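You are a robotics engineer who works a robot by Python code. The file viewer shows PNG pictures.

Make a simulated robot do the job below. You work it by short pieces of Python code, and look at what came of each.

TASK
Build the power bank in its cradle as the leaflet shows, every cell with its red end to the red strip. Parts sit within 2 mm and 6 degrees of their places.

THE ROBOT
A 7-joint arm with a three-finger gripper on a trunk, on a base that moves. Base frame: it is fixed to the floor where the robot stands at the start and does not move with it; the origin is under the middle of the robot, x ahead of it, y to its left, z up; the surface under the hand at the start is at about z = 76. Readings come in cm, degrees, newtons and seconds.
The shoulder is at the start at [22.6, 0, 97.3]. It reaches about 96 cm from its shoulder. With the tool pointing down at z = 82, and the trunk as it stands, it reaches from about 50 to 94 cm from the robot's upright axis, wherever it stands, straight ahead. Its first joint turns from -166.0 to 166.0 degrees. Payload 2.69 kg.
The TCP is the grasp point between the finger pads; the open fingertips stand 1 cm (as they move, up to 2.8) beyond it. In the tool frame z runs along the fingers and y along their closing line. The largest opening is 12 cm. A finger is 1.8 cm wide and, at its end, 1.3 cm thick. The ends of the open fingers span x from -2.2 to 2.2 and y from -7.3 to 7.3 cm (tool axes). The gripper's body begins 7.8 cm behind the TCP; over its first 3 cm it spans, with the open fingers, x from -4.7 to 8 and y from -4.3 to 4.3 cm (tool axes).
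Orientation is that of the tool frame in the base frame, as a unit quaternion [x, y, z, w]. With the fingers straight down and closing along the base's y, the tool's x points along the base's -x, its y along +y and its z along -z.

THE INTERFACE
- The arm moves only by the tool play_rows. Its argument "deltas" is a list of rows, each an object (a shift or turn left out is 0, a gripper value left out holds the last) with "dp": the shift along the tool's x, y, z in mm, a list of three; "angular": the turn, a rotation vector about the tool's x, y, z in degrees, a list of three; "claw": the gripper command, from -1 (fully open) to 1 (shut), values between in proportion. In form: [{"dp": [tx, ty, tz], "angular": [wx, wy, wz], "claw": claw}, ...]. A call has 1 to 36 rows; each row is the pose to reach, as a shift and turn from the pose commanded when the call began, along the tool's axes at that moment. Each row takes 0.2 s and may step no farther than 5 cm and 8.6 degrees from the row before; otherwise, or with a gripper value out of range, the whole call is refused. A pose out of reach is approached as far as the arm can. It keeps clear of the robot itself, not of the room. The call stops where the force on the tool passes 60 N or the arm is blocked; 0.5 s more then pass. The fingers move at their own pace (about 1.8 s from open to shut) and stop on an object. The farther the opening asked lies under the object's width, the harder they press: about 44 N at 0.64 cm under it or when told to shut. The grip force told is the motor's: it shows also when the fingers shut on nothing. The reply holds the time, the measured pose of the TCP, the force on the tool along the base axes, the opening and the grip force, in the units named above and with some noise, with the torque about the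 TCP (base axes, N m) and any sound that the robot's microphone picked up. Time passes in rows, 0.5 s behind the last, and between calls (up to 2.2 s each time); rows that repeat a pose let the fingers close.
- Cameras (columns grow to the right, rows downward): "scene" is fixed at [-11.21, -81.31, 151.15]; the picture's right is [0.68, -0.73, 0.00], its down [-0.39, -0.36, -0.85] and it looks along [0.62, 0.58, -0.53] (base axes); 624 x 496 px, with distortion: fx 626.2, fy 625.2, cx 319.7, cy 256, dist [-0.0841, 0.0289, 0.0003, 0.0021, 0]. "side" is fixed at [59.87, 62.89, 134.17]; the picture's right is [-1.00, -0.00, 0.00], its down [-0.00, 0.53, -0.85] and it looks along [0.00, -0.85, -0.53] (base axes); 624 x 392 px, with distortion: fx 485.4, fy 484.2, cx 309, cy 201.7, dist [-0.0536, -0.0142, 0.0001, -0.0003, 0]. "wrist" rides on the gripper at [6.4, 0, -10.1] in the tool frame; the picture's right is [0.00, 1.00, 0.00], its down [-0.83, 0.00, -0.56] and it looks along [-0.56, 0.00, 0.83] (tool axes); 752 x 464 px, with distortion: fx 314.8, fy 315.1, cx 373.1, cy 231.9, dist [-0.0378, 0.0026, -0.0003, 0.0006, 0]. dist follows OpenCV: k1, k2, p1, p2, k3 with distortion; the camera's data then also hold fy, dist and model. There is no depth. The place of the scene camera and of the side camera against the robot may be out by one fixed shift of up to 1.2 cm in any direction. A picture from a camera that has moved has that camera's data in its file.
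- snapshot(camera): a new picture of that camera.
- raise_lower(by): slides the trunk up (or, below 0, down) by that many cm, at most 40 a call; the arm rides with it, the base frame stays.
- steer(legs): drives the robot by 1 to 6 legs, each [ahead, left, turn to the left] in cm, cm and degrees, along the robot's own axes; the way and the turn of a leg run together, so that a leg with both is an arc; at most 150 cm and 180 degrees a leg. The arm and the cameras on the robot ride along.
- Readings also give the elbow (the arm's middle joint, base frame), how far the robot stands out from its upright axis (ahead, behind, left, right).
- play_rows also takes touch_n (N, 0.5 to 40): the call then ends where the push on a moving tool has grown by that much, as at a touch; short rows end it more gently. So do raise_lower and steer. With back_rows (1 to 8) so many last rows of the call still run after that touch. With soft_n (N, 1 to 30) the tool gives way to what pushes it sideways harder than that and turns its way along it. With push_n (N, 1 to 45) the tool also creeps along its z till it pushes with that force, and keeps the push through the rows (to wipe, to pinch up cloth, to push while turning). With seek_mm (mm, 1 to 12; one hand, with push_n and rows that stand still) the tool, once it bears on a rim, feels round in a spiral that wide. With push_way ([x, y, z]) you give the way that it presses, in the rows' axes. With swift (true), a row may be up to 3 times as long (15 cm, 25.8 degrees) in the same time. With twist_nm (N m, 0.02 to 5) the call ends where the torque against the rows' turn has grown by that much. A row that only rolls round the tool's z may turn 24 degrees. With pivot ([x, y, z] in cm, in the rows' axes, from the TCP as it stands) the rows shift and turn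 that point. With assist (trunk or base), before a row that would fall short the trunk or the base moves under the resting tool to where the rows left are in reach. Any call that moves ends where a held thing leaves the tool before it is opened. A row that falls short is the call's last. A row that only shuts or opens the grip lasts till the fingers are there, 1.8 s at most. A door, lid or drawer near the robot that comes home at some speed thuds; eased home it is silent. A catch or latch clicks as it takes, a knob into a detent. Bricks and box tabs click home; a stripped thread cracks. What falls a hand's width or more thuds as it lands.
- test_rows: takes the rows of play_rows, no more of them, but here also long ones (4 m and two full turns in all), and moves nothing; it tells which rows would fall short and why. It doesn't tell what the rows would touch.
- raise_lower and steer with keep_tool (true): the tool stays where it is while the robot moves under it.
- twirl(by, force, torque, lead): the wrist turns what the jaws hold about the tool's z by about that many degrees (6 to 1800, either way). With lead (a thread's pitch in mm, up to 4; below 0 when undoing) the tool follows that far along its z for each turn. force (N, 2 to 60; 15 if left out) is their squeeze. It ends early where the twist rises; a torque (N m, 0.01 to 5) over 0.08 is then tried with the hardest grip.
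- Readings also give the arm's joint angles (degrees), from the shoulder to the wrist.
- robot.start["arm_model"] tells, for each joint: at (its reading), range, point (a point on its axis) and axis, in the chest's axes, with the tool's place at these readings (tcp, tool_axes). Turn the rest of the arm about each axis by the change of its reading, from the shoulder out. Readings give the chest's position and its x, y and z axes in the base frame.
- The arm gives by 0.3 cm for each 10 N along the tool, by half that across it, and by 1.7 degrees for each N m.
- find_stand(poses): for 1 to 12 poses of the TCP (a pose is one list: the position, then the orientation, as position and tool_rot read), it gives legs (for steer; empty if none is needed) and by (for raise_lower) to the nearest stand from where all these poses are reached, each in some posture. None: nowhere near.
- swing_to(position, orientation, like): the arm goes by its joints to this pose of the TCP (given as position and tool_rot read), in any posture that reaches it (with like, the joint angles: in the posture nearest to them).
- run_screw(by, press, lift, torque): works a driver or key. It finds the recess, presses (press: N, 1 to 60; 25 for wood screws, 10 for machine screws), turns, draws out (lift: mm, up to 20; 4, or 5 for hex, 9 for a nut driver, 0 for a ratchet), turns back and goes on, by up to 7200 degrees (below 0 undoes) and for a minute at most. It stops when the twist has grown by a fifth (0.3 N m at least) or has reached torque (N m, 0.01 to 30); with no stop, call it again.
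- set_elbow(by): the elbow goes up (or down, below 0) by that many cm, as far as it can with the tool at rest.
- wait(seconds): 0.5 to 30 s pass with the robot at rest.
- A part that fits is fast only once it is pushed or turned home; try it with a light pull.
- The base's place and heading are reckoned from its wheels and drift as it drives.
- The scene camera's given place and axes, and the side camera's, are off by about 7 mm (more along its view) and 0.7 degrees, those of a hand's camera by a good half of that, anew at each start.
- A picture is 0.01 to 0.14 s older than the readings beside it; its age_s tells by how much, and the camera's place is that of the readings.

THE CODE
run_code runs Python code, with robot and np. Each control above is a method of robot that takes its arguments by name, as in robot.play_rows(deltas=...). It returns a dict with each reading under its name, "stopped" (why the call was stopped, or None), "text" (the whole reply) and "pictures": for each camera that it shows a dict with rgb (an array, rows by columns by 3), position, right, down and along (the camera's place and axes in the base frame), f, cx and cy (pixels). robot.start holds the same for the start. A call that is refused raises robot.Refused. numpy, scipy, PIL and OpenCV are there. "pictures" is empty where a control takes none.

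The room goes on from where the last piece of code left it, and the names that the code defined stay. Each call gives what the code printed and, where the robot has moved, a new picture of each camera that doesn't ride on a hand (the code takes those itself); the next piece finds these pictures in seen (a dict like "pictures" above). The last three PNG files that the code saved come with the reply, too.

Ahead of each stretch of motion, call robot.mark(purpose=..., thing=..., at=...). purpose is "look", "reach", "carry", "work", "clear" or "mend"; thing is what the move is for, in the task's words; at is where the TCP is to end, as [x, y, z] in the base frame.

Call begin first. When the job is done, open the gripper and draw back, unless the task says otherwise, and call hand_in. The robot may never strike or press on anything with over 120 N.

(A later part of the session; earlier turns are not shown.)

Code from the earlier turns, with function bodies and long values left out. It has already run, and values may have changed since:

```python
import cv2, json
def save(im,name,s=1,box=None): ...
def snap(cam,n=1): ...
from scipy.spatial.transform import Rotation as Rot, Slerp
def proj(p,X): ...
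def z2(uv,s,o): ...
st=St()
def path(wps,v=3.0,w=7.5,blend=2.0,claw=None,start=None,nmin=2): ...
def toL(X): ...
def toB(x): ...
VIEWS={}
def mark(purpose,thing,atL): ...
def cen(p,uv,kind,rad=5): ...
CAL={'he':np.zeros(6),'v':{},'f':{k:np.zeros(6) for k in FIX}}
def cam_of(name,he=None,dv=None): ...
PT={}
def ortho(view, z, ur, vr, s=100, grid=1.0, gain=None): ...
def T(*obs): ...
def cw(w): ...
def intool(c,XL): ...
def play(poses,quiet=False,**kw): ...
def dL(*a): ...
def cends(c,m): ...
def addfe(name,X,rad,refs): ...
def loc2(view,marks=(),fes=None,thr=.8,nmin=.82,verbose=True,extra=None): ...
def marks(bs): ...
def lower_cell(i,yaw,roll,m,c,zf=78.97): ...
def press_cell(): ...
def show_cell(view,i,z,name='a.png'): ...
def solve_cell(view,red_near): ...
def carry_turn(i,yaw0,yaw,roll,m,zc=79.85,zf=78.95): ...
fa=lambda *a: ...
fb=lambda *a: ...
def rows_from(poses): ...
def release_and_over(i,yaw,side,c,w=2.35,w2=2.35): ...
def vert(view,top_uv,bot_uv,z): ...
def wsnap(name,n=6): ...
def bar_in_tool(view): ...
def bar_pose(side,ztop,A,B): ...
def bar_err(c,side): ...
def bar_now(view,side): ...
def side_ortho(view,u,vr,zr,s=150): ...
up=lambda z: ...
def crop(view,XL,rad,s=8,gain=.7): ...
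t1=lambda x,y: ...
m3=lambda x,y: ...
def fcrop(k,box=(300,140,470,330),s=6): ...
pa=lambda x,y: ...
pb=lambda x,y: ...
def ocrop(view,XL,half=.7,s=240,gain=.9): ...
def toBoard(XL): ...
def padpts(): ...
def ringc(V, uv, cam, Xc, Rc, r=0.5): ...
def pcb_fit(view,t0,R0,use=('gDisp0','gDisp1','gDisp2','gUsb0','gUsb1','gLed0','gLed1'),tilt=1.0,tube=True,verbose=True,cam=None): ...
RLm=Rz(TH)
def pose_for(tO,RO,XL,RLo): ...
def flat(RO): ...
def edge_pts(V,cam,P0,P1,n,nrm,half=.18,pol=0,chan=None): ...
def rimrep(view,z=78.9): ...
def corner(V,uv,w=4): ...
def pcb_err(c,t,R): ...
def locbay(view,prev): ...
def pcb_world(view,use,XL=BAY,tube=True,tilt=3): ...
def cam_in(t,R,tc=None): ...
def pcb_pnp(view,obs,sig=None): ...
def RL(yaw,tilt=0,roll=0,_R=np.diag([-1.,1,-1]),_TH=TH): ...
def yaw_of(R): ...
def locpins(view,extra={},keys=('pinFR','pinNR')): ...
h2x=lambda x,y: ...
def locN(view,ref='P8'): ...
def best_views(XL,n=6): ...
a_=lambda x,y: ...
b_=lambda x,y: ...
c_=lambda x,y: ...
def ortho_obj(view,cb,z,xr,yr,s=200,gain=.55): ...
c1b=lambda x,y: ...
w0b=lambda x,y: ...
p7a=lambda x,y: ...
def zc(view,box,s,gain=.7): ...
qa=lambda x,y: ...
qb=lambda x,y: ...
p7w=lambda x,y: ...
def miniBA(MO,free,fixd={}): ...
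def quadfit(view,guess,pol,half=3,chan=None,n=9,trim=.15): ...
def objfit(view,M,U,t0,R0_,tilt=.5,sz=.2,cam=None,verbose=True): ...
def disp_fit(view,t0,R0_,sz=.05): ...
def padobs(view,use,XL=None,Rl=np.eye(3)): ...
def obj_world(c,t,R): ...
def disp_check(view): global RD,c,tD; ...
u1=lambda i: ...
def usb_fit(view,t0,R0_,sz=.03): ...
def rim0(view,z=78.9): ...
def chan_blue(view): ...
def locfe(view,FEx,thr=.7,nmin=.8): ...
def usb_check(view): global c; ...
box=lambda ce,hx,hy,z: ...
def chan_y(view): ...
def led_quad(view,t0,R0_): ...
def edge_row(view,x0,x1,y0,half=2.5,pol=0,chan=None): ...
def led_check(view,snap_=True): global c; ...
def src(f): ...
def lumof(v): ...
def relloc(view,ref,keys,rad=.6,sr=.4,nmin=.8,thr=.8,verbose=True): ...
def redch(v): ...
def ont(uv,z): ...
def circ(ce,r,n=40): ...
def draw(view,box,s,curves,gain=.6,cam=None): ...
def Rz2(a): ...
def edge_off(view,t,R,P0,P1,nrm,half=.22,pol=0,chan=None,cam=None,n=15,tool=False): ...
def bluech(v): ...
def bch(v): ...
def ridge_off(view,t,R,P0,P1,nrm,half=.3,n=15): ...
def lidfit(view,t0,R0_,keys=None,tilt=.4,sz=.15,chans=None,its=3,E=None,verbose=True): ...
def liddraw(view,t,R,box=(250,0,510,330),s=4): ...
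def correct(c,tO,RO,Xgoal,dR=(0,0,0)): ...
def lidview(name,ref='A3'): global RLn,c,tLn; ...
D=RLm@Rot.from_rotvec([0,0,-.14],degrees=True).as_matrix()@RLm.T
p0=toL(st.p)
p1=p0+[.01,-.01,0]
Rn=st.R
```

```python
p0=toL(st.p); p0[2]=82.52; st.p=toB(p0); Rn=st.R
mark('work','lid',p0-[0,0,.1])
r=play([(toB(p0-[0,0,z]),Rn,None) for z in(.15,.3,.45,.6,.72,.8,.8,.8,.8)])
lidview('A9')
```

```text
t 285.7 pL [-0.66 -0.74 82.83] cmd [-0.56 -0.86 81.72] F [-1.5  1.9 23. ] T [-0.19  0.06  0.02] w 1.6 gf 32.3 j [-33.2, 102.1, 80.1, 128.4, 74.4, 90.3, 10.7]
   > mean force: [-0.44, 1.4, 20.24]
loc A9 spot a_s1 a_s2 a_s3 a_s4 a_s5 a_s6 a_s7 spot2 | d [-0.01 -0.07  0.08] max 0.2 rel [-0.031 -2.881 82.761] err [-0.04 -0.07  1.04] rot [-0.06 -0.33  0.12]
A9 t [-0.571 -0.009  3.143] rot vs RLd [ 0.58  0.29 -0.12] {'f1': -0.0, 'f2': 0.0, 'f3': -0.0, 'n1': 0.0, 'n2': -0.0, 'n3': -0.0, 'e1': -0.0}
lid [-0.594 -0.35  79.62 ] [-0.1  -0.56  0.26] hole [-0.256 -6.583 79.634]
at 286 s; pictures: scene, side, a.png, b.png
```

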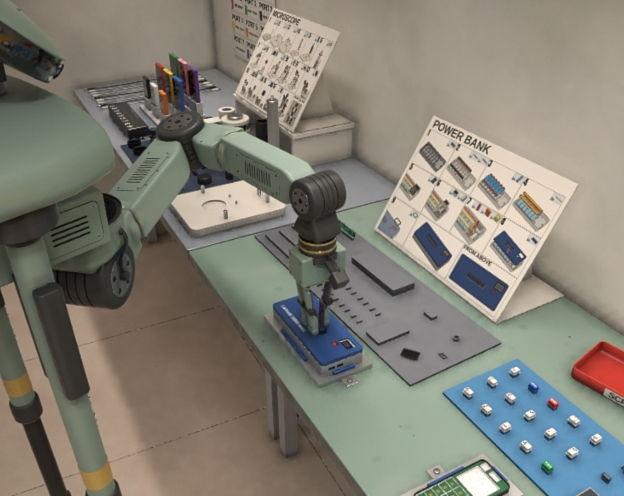

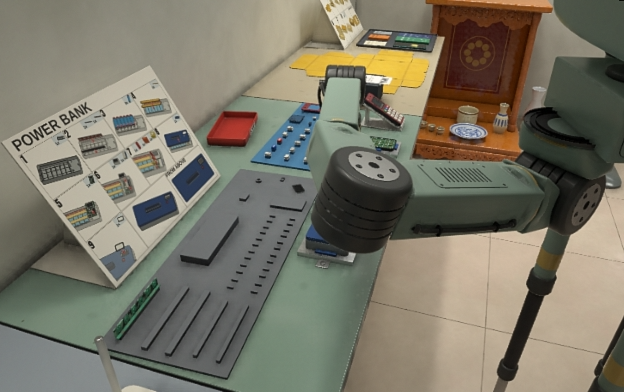

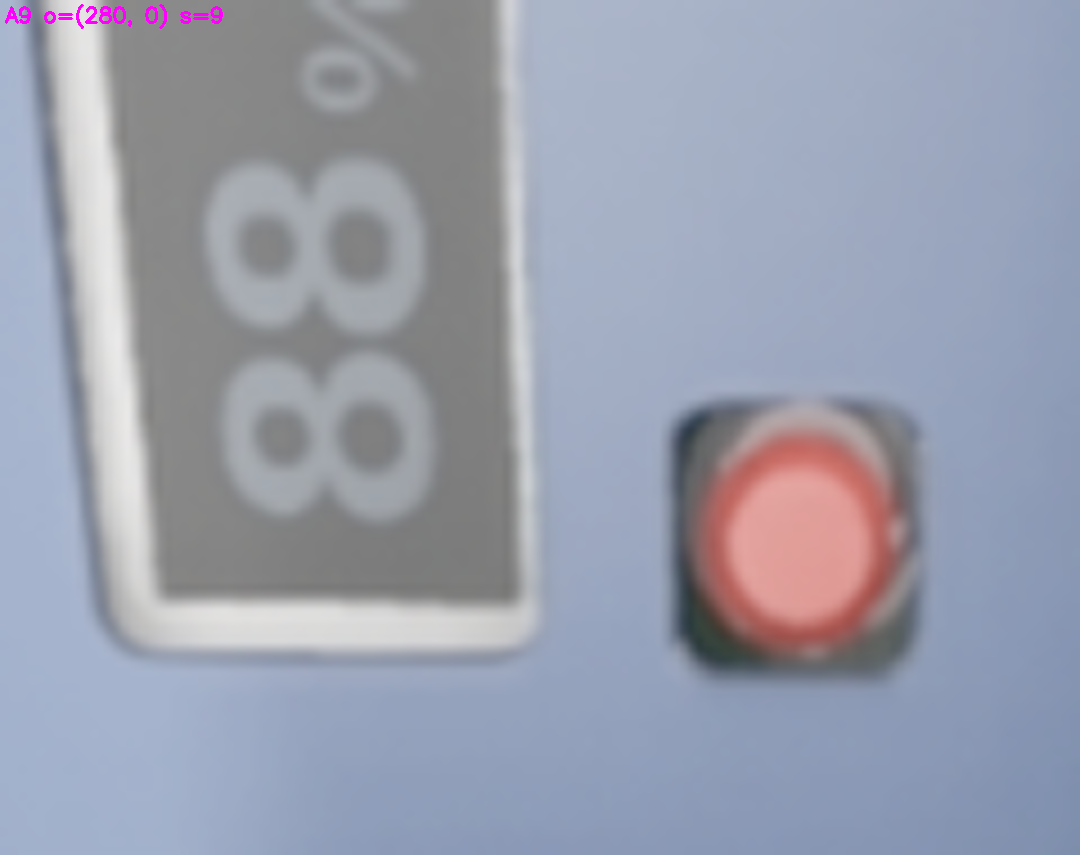

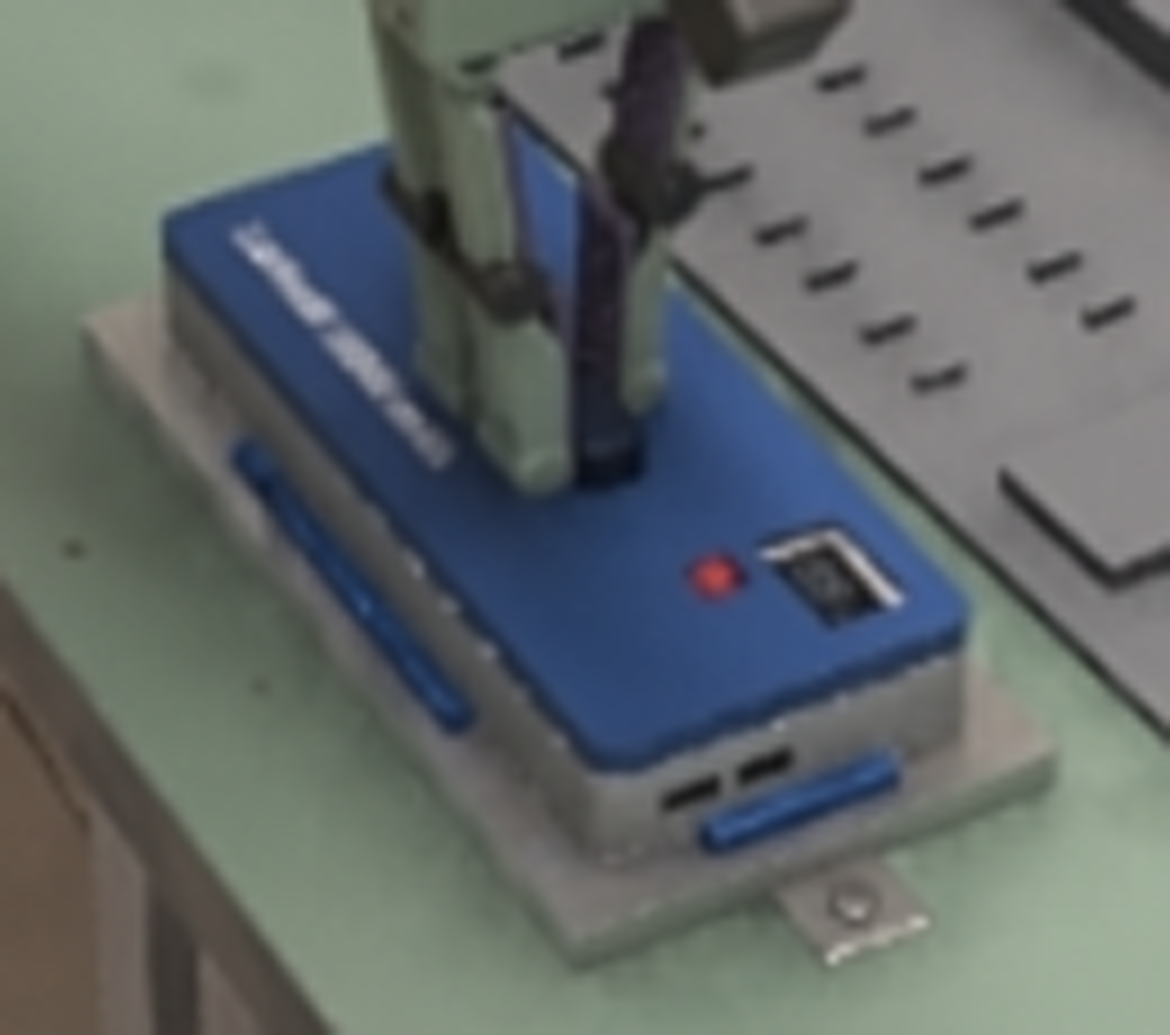

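```python
p0=toL(st.p); Rn=st.R
mark('work','lid',[p0[0],p0[1],82.75])
zs=[81.85,81.98,82.11,82.24,82.36,82.47,82.57,82.65,82.72,82.77,82.77,82.77,82.77]
r=play([(toB([p0[0],p0[1],z]),Rn,None) for z in zs])
lidview('A10')
```

```text
t 288.4 pL [-0.59 -0.69 83.  ] cmd [-0.56 -0.86 82.77] F [ 0.3 -0.5 -5. ] T [-0.07  0.03  0.02] w 1.6 gf 31.7 j [-33.3, 102.1, 79.9, 128.4, 74.1, 90.4, 10.7]
   > mean force: [-0.06, 0.09, -4.76]
loc A10 spot a_s1 a_s2 a_s3 a_s4 a_s5 a_s6 a_s7 spot2 | d [-0.13 -0.06  0.02] max 0.3 rel [-0.005 -2.884 82.853] err [-0.01 -0.08  0.08] rot [-0.14 -0.12  0.15]
A10 t [-0.568 -0.008  3.142] rot vs RLd [ 0.58  0.29 -0.12] {'f1': -0.0, 'f2': 0.0, 'f3': -0.0, 'n1': 0.0, 'n2': -0.0, 'n3': -0.0, 'e1': -0.0}
lid [-0.581 -0.361 79.712] [-0.18 -0.34  0.29] hole [-0.24  -6.594 79.733]
at 288 s; pictures: scene, side, a.png, b.png
```

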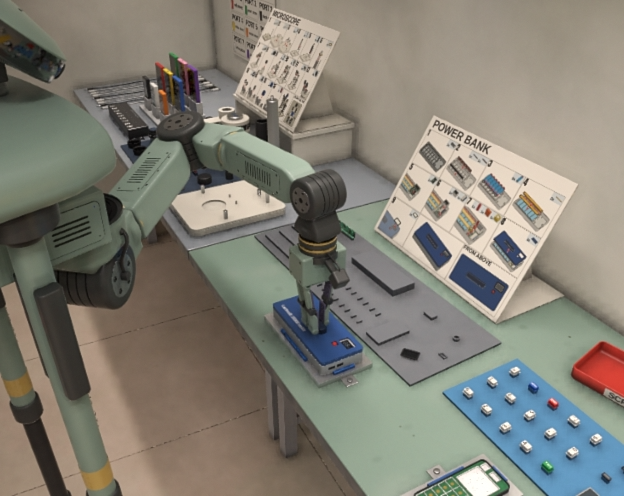

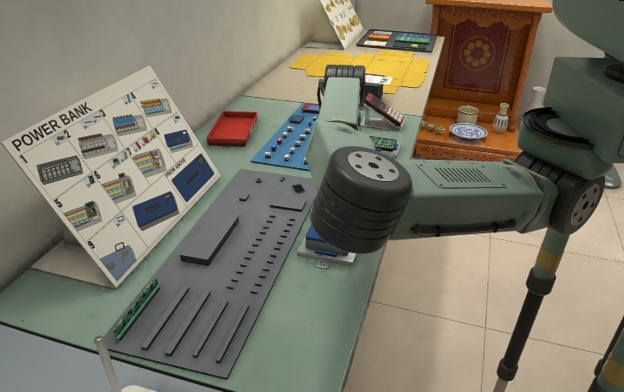

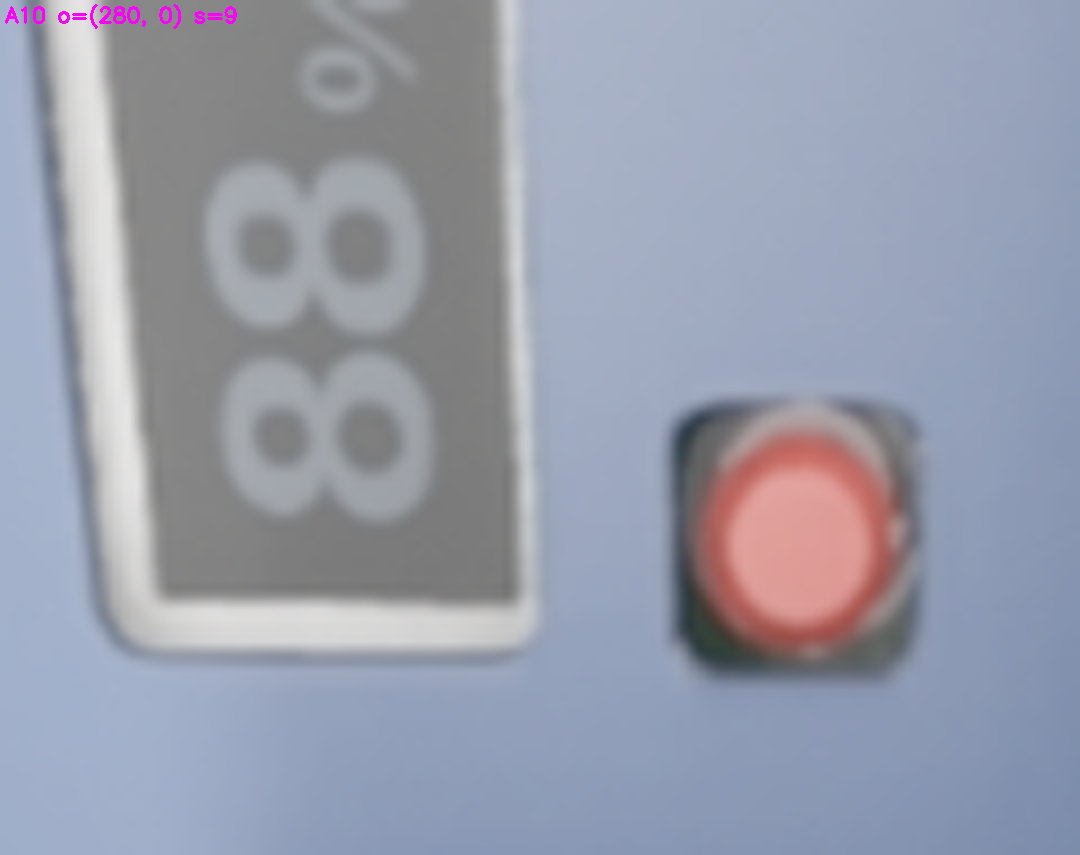

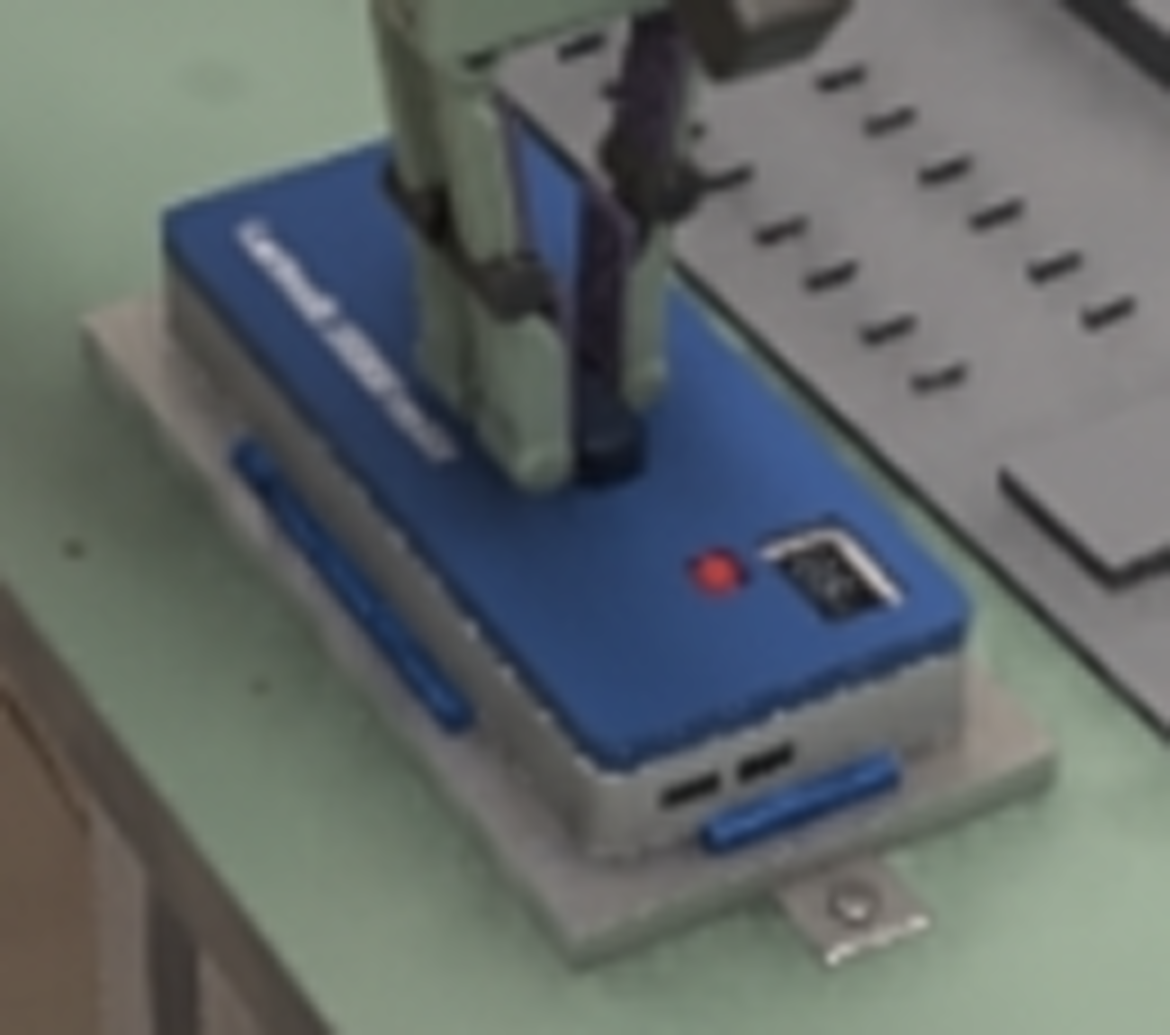

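```python
WC=np.array([12.13,-12.29,76.55]); cand=[]
for v in VIEWS:
    if v not in CAL['v']: continue
    cc=cam_of(v); d=(toB(WC)-cc['position']); z=d@cc['along']
    if z>0:
        uv=proj(cc,toB(WC))
        if 25<uv[0]<727 and 25<uv[1]<400: cand.append((v,round(float(np.linalg.norm(d)),1),round(float(np.degrees(np.arcsin(-d[2]/np.linalg.norm(d))))),uv.round().astype(int).tolist()))
print(cand)
```

```text
[('W0', 38.1, 57, [250, 185]), ('M1', 28.5, 32, [184, 335]), ('M2', 28.4, 28, [180, 361]), ('M3', 26.9, 30, [169, 342]), ('C1', 20.2, 41, [93, 199]), ('C2', 20.1, 41, [96, 198]), ('C3', 27.9, 33, [283, 303]), ('C4', 27.3, 32, [280, 309]), ('C5', 27.4, 32, [278, 311]), ('C6', 27.4, 32, [279, 309]), ('C7', 27.1, 35, [234, 329]), ('E3', 28.7, 32, [256, 302]), ('E4', 28.3, 31, [253, 308]), ('E5', 28.6, 35, [211, 319]), ('E6', 27.9, 33, [207, 331]), ('G3', 31.1, 30, [213, 293]), ('G4', 30.5, 28, [206, 298]), ('G5', 30.8, 33, [160, 317]), ('G6', 30.2, 31, [154, 328]), ('P4', 20.4, 53, [114, 58]), ('P5', 19.9, 52, [104, 60]), ('P6', 19.9, 52, [104, 60]), ('P7', 21.7, 46, [626, 177]), ('Q1', 22.1, 42, [631, 203]), ('Q4', 19.4, 57, [158, 80]), ('Q5', 18.9, 56, [152, 80]), ('Q6', 18.9, 56, [151, 82]), ('Q7', 18.7, 55, [148, 82]), ('Q8', 18.7, 55, [148, 82]), ('U1', 22.1, 43, [582, 238]), ('U4', 26.7, 37, [329, 338]), ('U5', 26.3, 36, [329, 342]), ('U6', 26.2, 36, [328, 344]), ('U7', 26.2, 36, [328, 344]), ('U8', 26.0, 35, [319, 350]), ('U9', 25.8, 35, [319, 354]), ('X4', 22.3, 46, [41, 51]), ('X5', 21.9, 45, [28, 50]), ('X6', 21.8, 45, [28, 51]), ('X7', 21.8, 45, [28, 51]), ('X8', 21.8, 45, [28, 51]), ('X9', 21.6, 45, [47, 79]), ('X10', 21.2, 44, [38, 80]), ('Y1', 18.8, 51, [459, 245]), ('Y2', 17.9, 49, [461, 258]), ('Y4', 21.6, 50, [97, 78]), ('Y5', 20.6, 48, [78, 82]),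 ('Y6', 20.3, 47, [70, 84]), ('Y7', 20.2, 47, [67, 84]), ('Y8', 22.8, 52, [116, 74]), ('Z1', 20.1, 50, [552, 199]), ('Z2', 19.1, 48, [568, 212]), ('Z4', 21.3, 54, [130, 71]), ('Z5', 20.6, 52, [118, 73]), ('Z6', 20.1, 51, [109, 73]), ('Z7', 20.9, 53, [124, 71]), ('Z8', 20.7, 50, [93, 60]), ('Z9', 20.7, 50, [93, 61]), ('Z10', 22.4, 56, [144, 52])]
at 288 s; pictures: none, as the robot has not moved
```

```python
vs=['Z2','Q7','C2','Q1','P7','C5']
ims=[crop(v,WC,(44,40),6,.5) for v in vs]
ims=[cv2.copyMakeBorder(i,0,480-i.shape[0],0,528-i.shape[1],cv2.BORDER_CONSTANT) for i in ims]
save(np.vstack([np.hstack(ims[:3]),np.hstack(ims[3:])]),'a.png')
ims=[ortho(v,76.58,(9.6,14.6),(-14.8,-9.8),100,grid=.5,gain=.5) for v in vs]
save(np.vstack([np.hstack(ims[:3]),np.hstack(ims[3:])]),'b.png')
for v in vs: print(v,toL(cam_of(v)['position']).round(1))
```

```text
Z2 [ 22.2 -20.4  90.7]
Q7 [  1.7 -14.5  91.9]
C2 [ 4.6  0.9 89.7]
Q1 [27.  -5.5 91.5]
P7 [ 2.5 -0.6 92. ]
C5 [-7.4  0.4 90.9]
at 288 s; pictures: a.png, b.png
```

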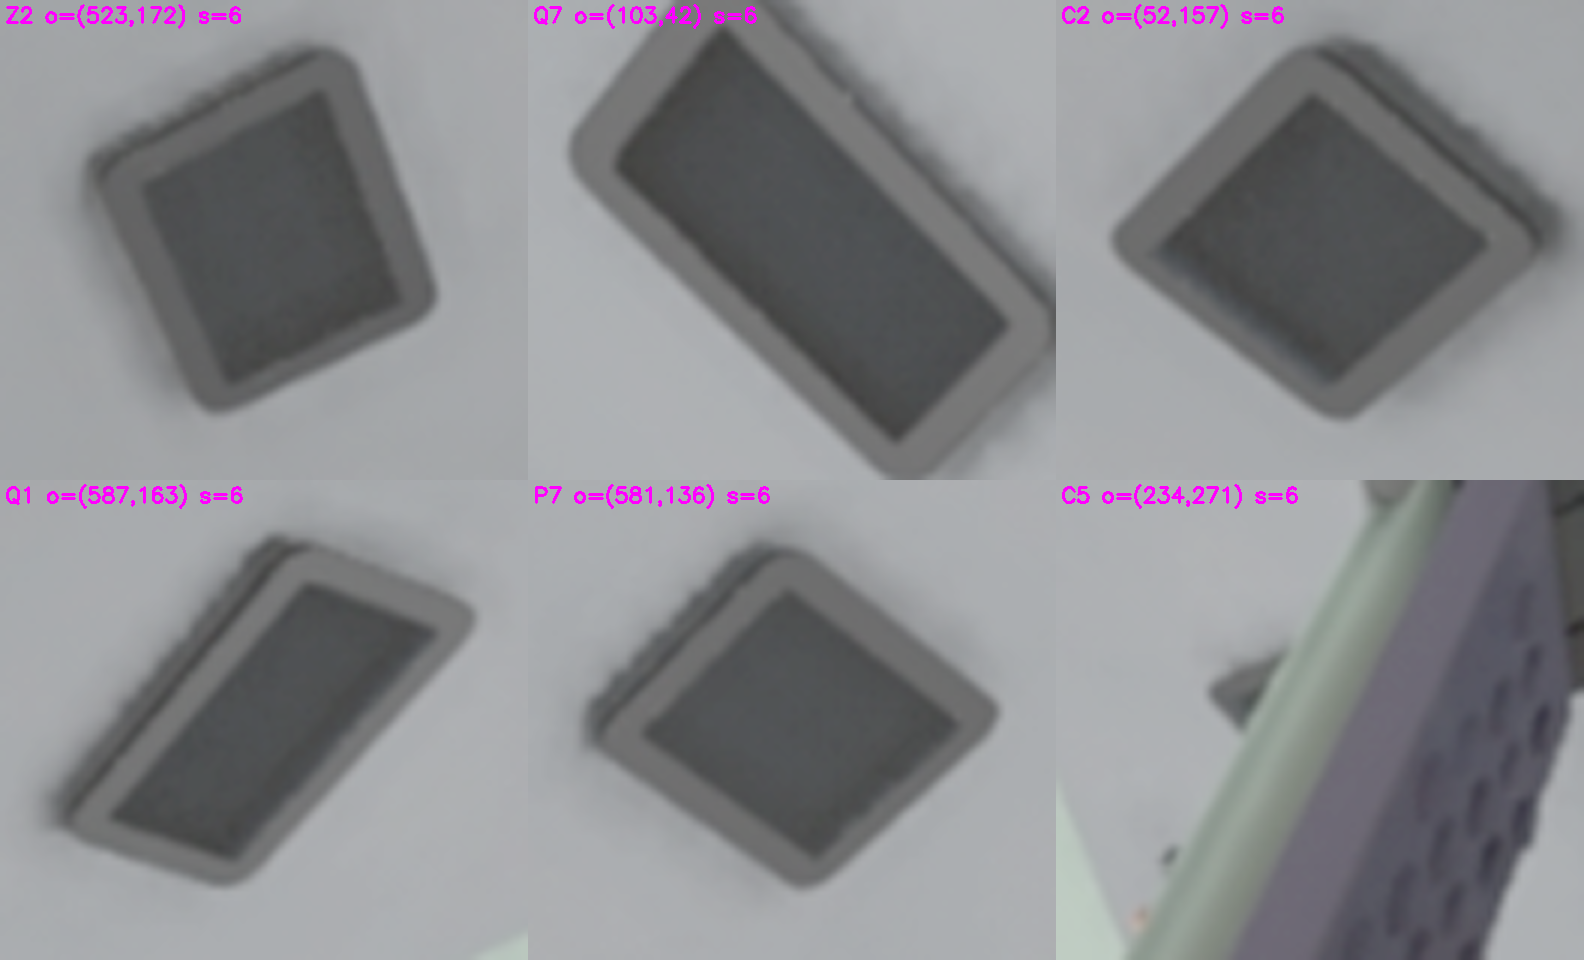

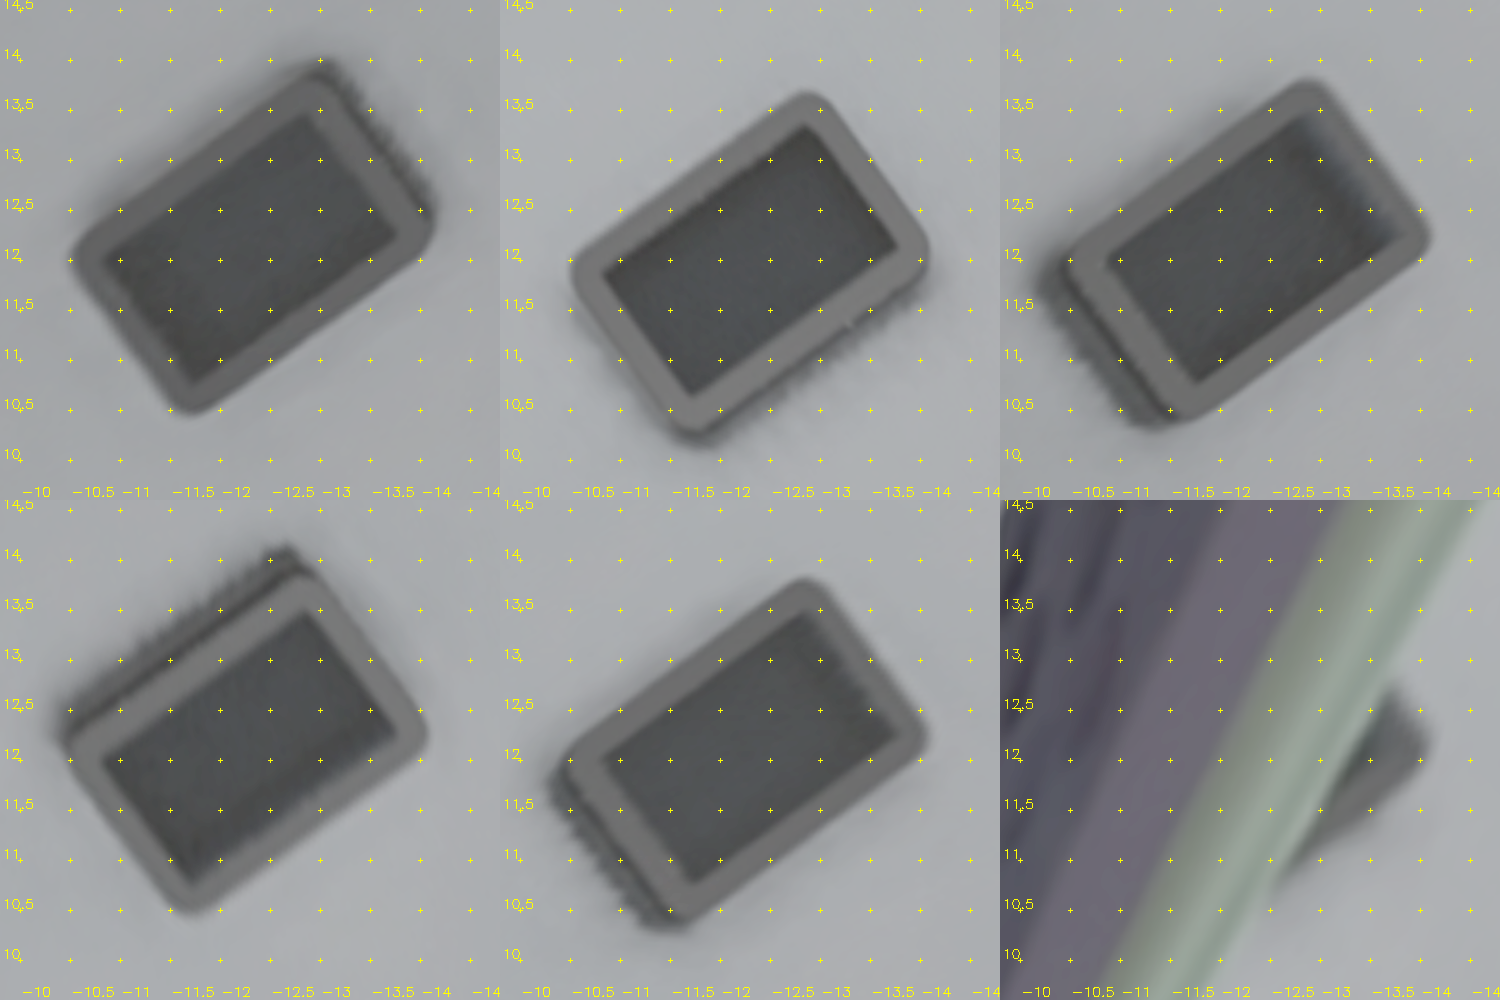

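```python
p0=toL(st.p); Rn=st.R
mark('clear','lid',[p0[0],p0[1],84.3])
r=play([(toB([p0[0],p0[1],z]),Rn,k) for z,k in[(82.66,None),(82.56,None),(82.54,cw(1.5)),(82.56,cw(3.0)),(82.62,cw(3.0))]])
Rw_=RL(125.7); goal=toL(toB([12.135,-12.285,0])-Rw_@np.array([-.08,-.03,0])); goal[2]=80.45
mark('reach','window',goal)
ps=path([(toB([p0[0],p0[1],84.6]),Rn),(toB([2.2,-3.3,85.2]),RL(99)),(toB([goal[0]-1.0,goal[1]+1.0,83.2]),RL(123)),(toB(goal+[0,0,.8]),Rw_),(toB(goal),Rw_)],v=2.0,blend=.8,claw=cw(3.0))
r=play(ps)
wsnap('N1'); save(VIEWS['N1']['rgb'],'b.png',2); save(zc('N1',(315,140,435,235),10,.5),'a.png')
```

```text
t 289.7 pL [-0.58 -0.69 82.97] cmd [-0.56 -0.86 82.62] F [-0.3 -0.1  0.5] T [ 0.    0.02 -0.03] w 2.92 gf 0.1 j [-33.2, 102.1, 80.0, 128.4, 74.1, 90.4, 10.8]
t 292.7 pL [ 12.26 -12.26  80.76] cmd [ 12.16 -12.37  80.45] F [-0.6 -0.5 -0.3] T [-0.04  0.01  0.04] w 2.92 gf 0.1 j [-7.8, 104.1, 92.1, 97.1, 76.2, 86.5, -16.9]
at 293 s; pictures: scene, side, b.png, a.png
```

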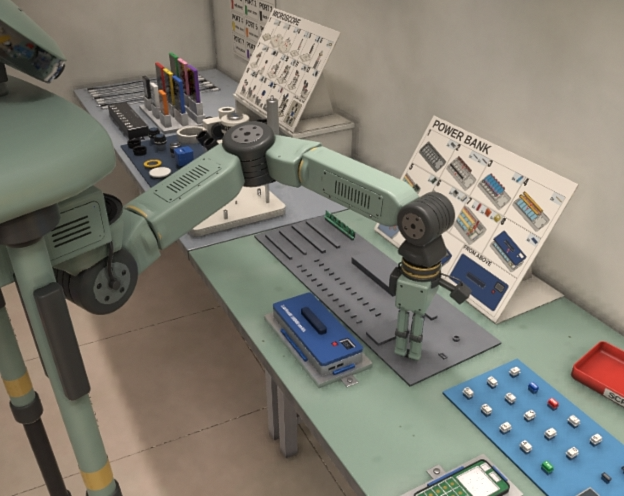

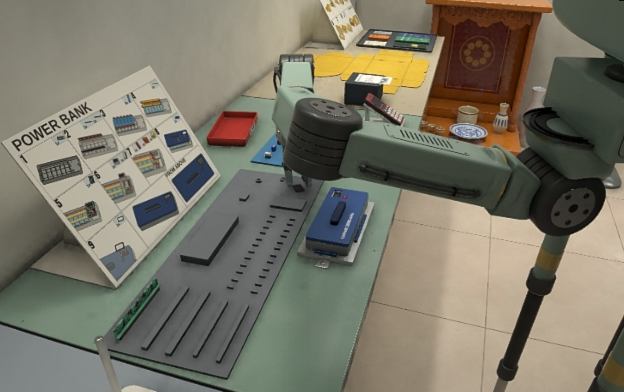

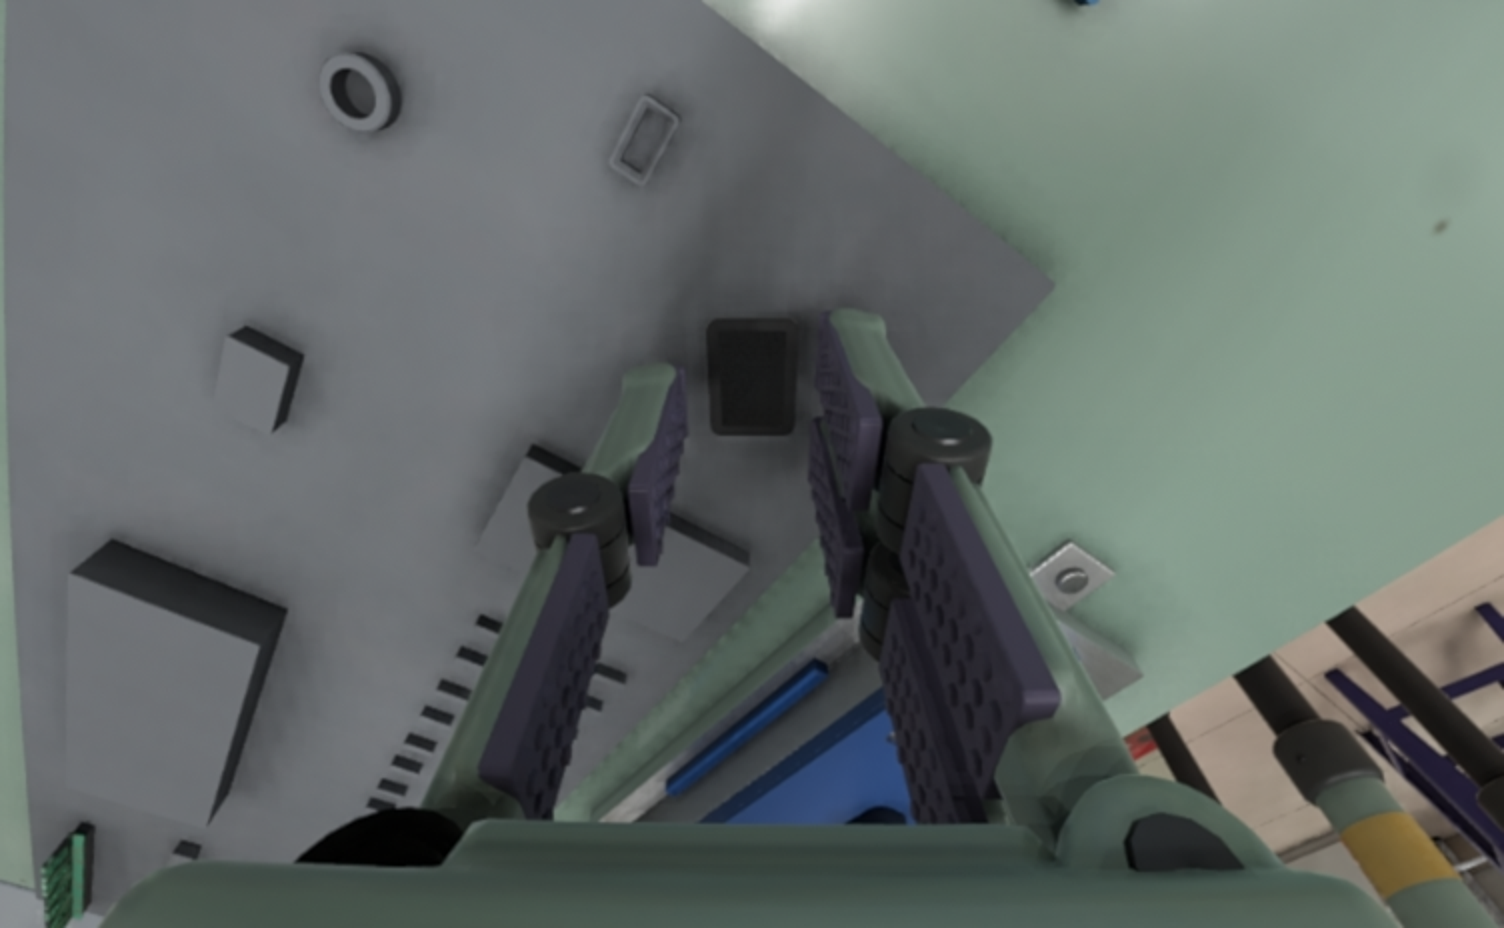

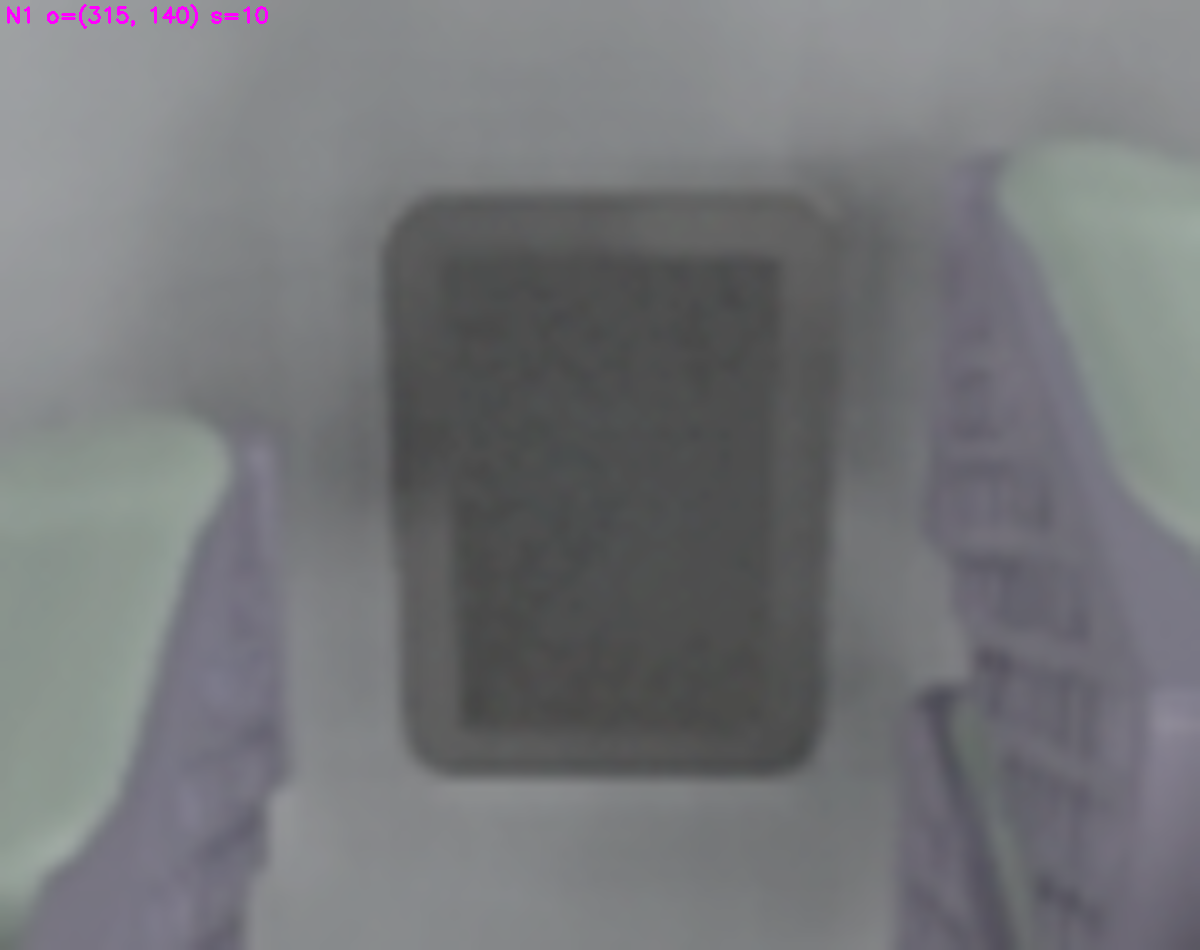

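```python
on=(315,140)
qn=quadfit('N1',[z2(a,10,on) for a in[(442,257),(783,259),(767,730),(458,728)]],1,1.5,chan=lumof('N1'))
qo=quadfit('N1',[z2(a,10,on) for a in[(380,190),(842,190),(822,778),(403,776)]],1,1.5,chan=lumof('N1'))
CAL['v']['N1']=np.zeros(6); c=cam_of('N1')
ex=dict(zip(['m_w1','m_w2','m_w3','m_w4'],qn)); ex['bolt-']=h2x(1072,582); ex['z10']=cen(VIEWS['N1'],h2x(1440,227),'dark',6); ex['plate4']=h2x(1142,676)
for k in ex: print(k,(proj(c,PT[k])-ex[k]).round(1),end=' ')
print()
c=loc2('N1',[],['spot'],extra=ex,thr=1.0)
zt=intool(c,[12.135,-12.285,76.58])[2]; print(zt)
Pn=np.array([ont(a,zt) for a in qn]); Po=np.array([ont(a,zt+.04) for a in qo]); print(Pn.round(3),Pn.mean(0).round(3)); print(Po.round(3),Po.mean(0).round(3))
d=Po[0]+Po[1]-Po[2]-Po[3]; print('yaw in tool',np.degrees(np.arctan2(d[1],d[0])))
print('mat corner',T(('N1',h2x(1055,286)),('Z1',h2x(1355,171)),('Y1',h2x(1141,290))))
```

```text
m_w1 [1.9 5.1] m_w2 [0.7 4.4] m_w3 [0.7 2.4] m_w4 [1.3 3.1] bolt- [0.5 1.3] z10 [1.9 2.5] plate4 [1.4 2. ] 
loc N1 m_w3 m_w4 bolt- z10 plate4 | d [-0.08  0.08  0.09] max 0.7 rel [ 12.895 -14.425  80.786] err [ 0.17 -0.11  0.34] rot [ 0.18  0.09 -0.13]
4.206760601368999
[[ 1.12  -0.783  4.207]
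 [ 1.128  0.841  4.207]
 [-1.521  0.856  4.207]
 [-1.508 -0.745  4.207]] [-0.195  0.042  4.207]
[[ 1.409 -1.093  4.247]
 [ 1.443  1.131  4.247]
 [-1.811  1.181  4.247]
 [-1.836 -1.031  4.247]] [-0.198  0.047  4.247]
yaw in tool -0.9864317774773269
mat corner (array([  7.74, -18.37,  76.14]), np.float64(1.9))
at 293 s; pictures: none, as the robot has not moved
```

```python
Rg=st.R@Rot.from_rotvec([0,0,-.7],degrees=True).as_matrix(); p1=st.p+st.R@np.array([-.04,.06,0])
mark('reach','window',toL(p1)-[0,0,1.3])
r=play([(p1-dL(0,0,z),Rg,cw(2.75)) for z in(.3,.65,.9,1.03,1.12,1.2,1.28,1.36,1.44,1.52,1.6,1.68)],touch_n=1.8)
wsnap('N2'); save(zc('N2',(315,140,435,235),10,.5),'a.png')
im=snap('scene',4)['rgb']; save(cv2.resize(im[315:375,380:440].astype(np.uint8),None,fx=14,fy=14,interpolation=cv2.INTER_CUBIC),'b.png')
```

```text
t 295.6 pL [ 12.09 -12.26  79.26] cmd [ 12.09 -12.37  78.85] F [-0.5 -0.8  0.9] T [-0.01 -0.    0.03] w 2.69 gf 0.0 j [-7.9, 103.2, 93.3, 97.8, 77.3, 85.2, -18.3]
   > stopped in row 12: the force on the tool changed by as much as was asked; the commanded pose now lies on the row's line, as far along as the tool got
at 296 s; pictures: scene, side, a.png, b.png
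```

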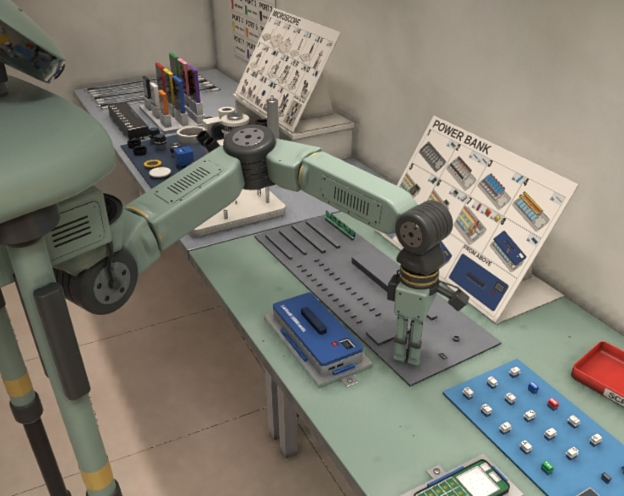

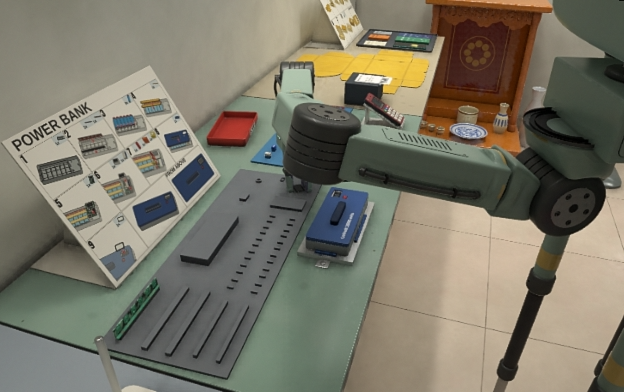

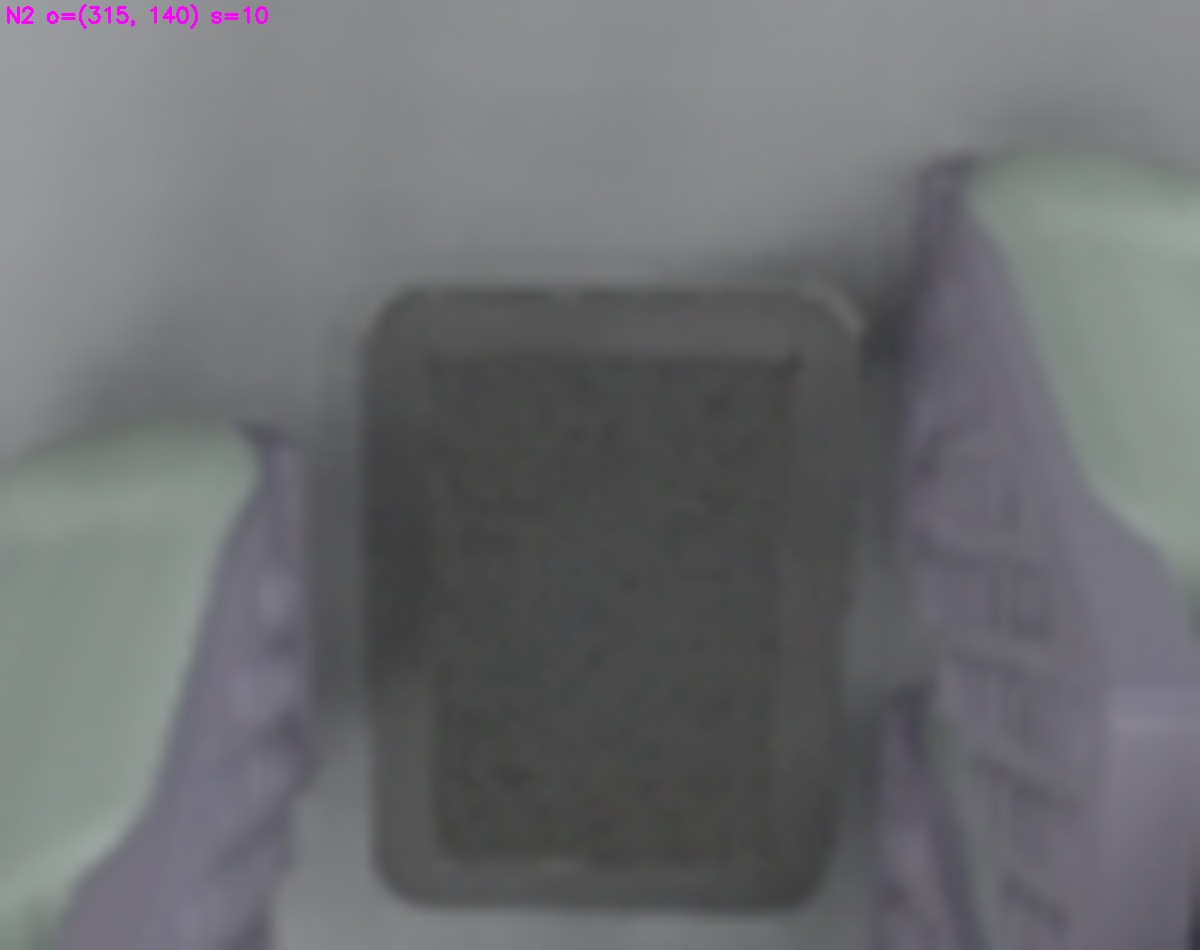

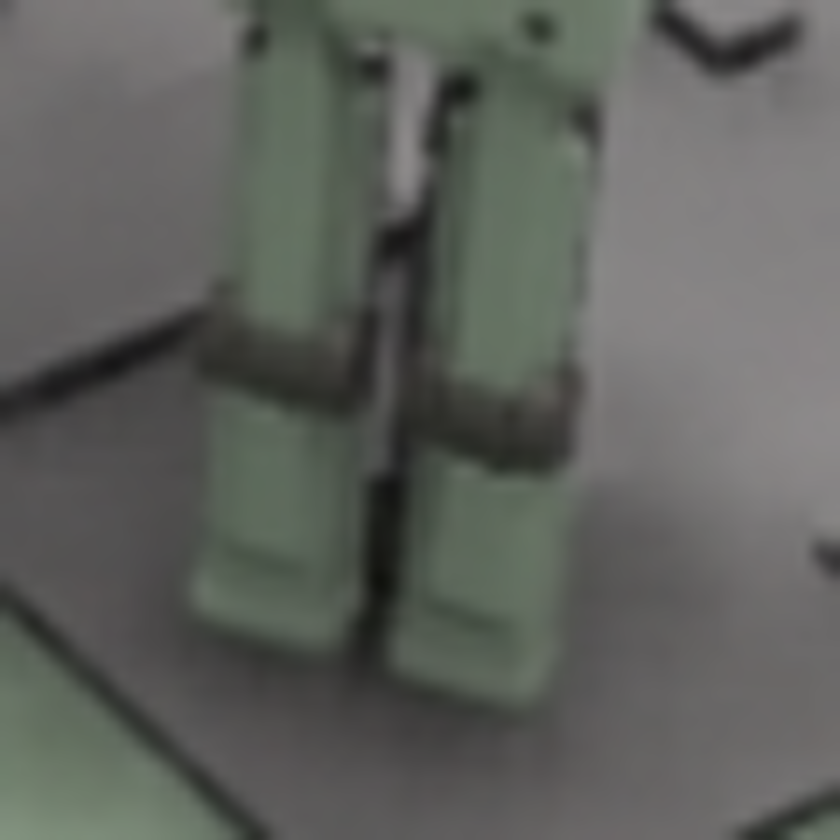

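```python
qo2=quadfit('N2',[z2(a,10,on) for a in[(358,288),(866,288),(832,912),(376,908)]],1,1.5,chan=lumof('N2'))
for z in(2.5,2.6,2.7,2.8):
    P=np.array([ont(a,z) for a in qo2]); print(z,P.mean(0).round(3),'w',((P[1]+P[2]-P[0]-P[3])[1]/2).round(3),'l',((P[0]+P[1]-P[2]-P[3])[0]/2).round(3))
for z in(4.0,4.1,4.2,4.3):
    P=np.array([ont(a,z) for a in qo]); print(z,P.mean(0).round(3),'w',((P[1]+P[2]-P[0]-P[3])[1]/2).round(3),'l',((P[0]+P[1]-P[2]-P[3])[0]/2).round(3))
p0=toL(st.p); p0[2]=78.95; st.p=toB(p0); Rg=st.R
mark('reach','window',p0)
r=play([(st.p,Rg,cw(2.35)),(st.p,Rg,cw(2.05)),(st.p,Rg,cw(1.86)),(st.p,Rg,cw(1.86)),(st.p,Rg,cw(1.86))])
wsnap('N3'); save(zc('N3',(315,140,435,235),10,.5),'a.png')
```

```text
2.5 [0.073 0.021 2.5  ] w 2.187 l 3.176
2.6 [0.019 0.021 2.6  ] w 2.205 l 3.201
2.7 [-0.034  0.022  2.7  ] w 2.222 l 3.227
2.8 [-0.088  0.023  2.8  ] w 2.24 l 3.252
4.0 [-0.077  0.045  4.   ] w 2.18 l 3.193
4.1 [-0.126  0.046  4.1  ] w 2.195 l 3.216
4.2 [-0.176  0.047  4.2  ] w 2.211 l 3.239
4.3 [-0.225  0.047  4.3  ] w 2.226 l 3.261
t 296.9 pL [ 12.09 -12.26  79.26] cmd [ 12.09 -12.37  78.95] F [-0.4 -0.5 -0.9] T [ 0.02  0.03 -0.01] w 2.19 gf 20.0 j [-7.9, 103.2, 93.3, 97.8, 77.3, 85.2, -18.3]
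   > mean force: [0.06, -0.18, -0.15]
at 297 s; pictures: scene, side, a.png
```

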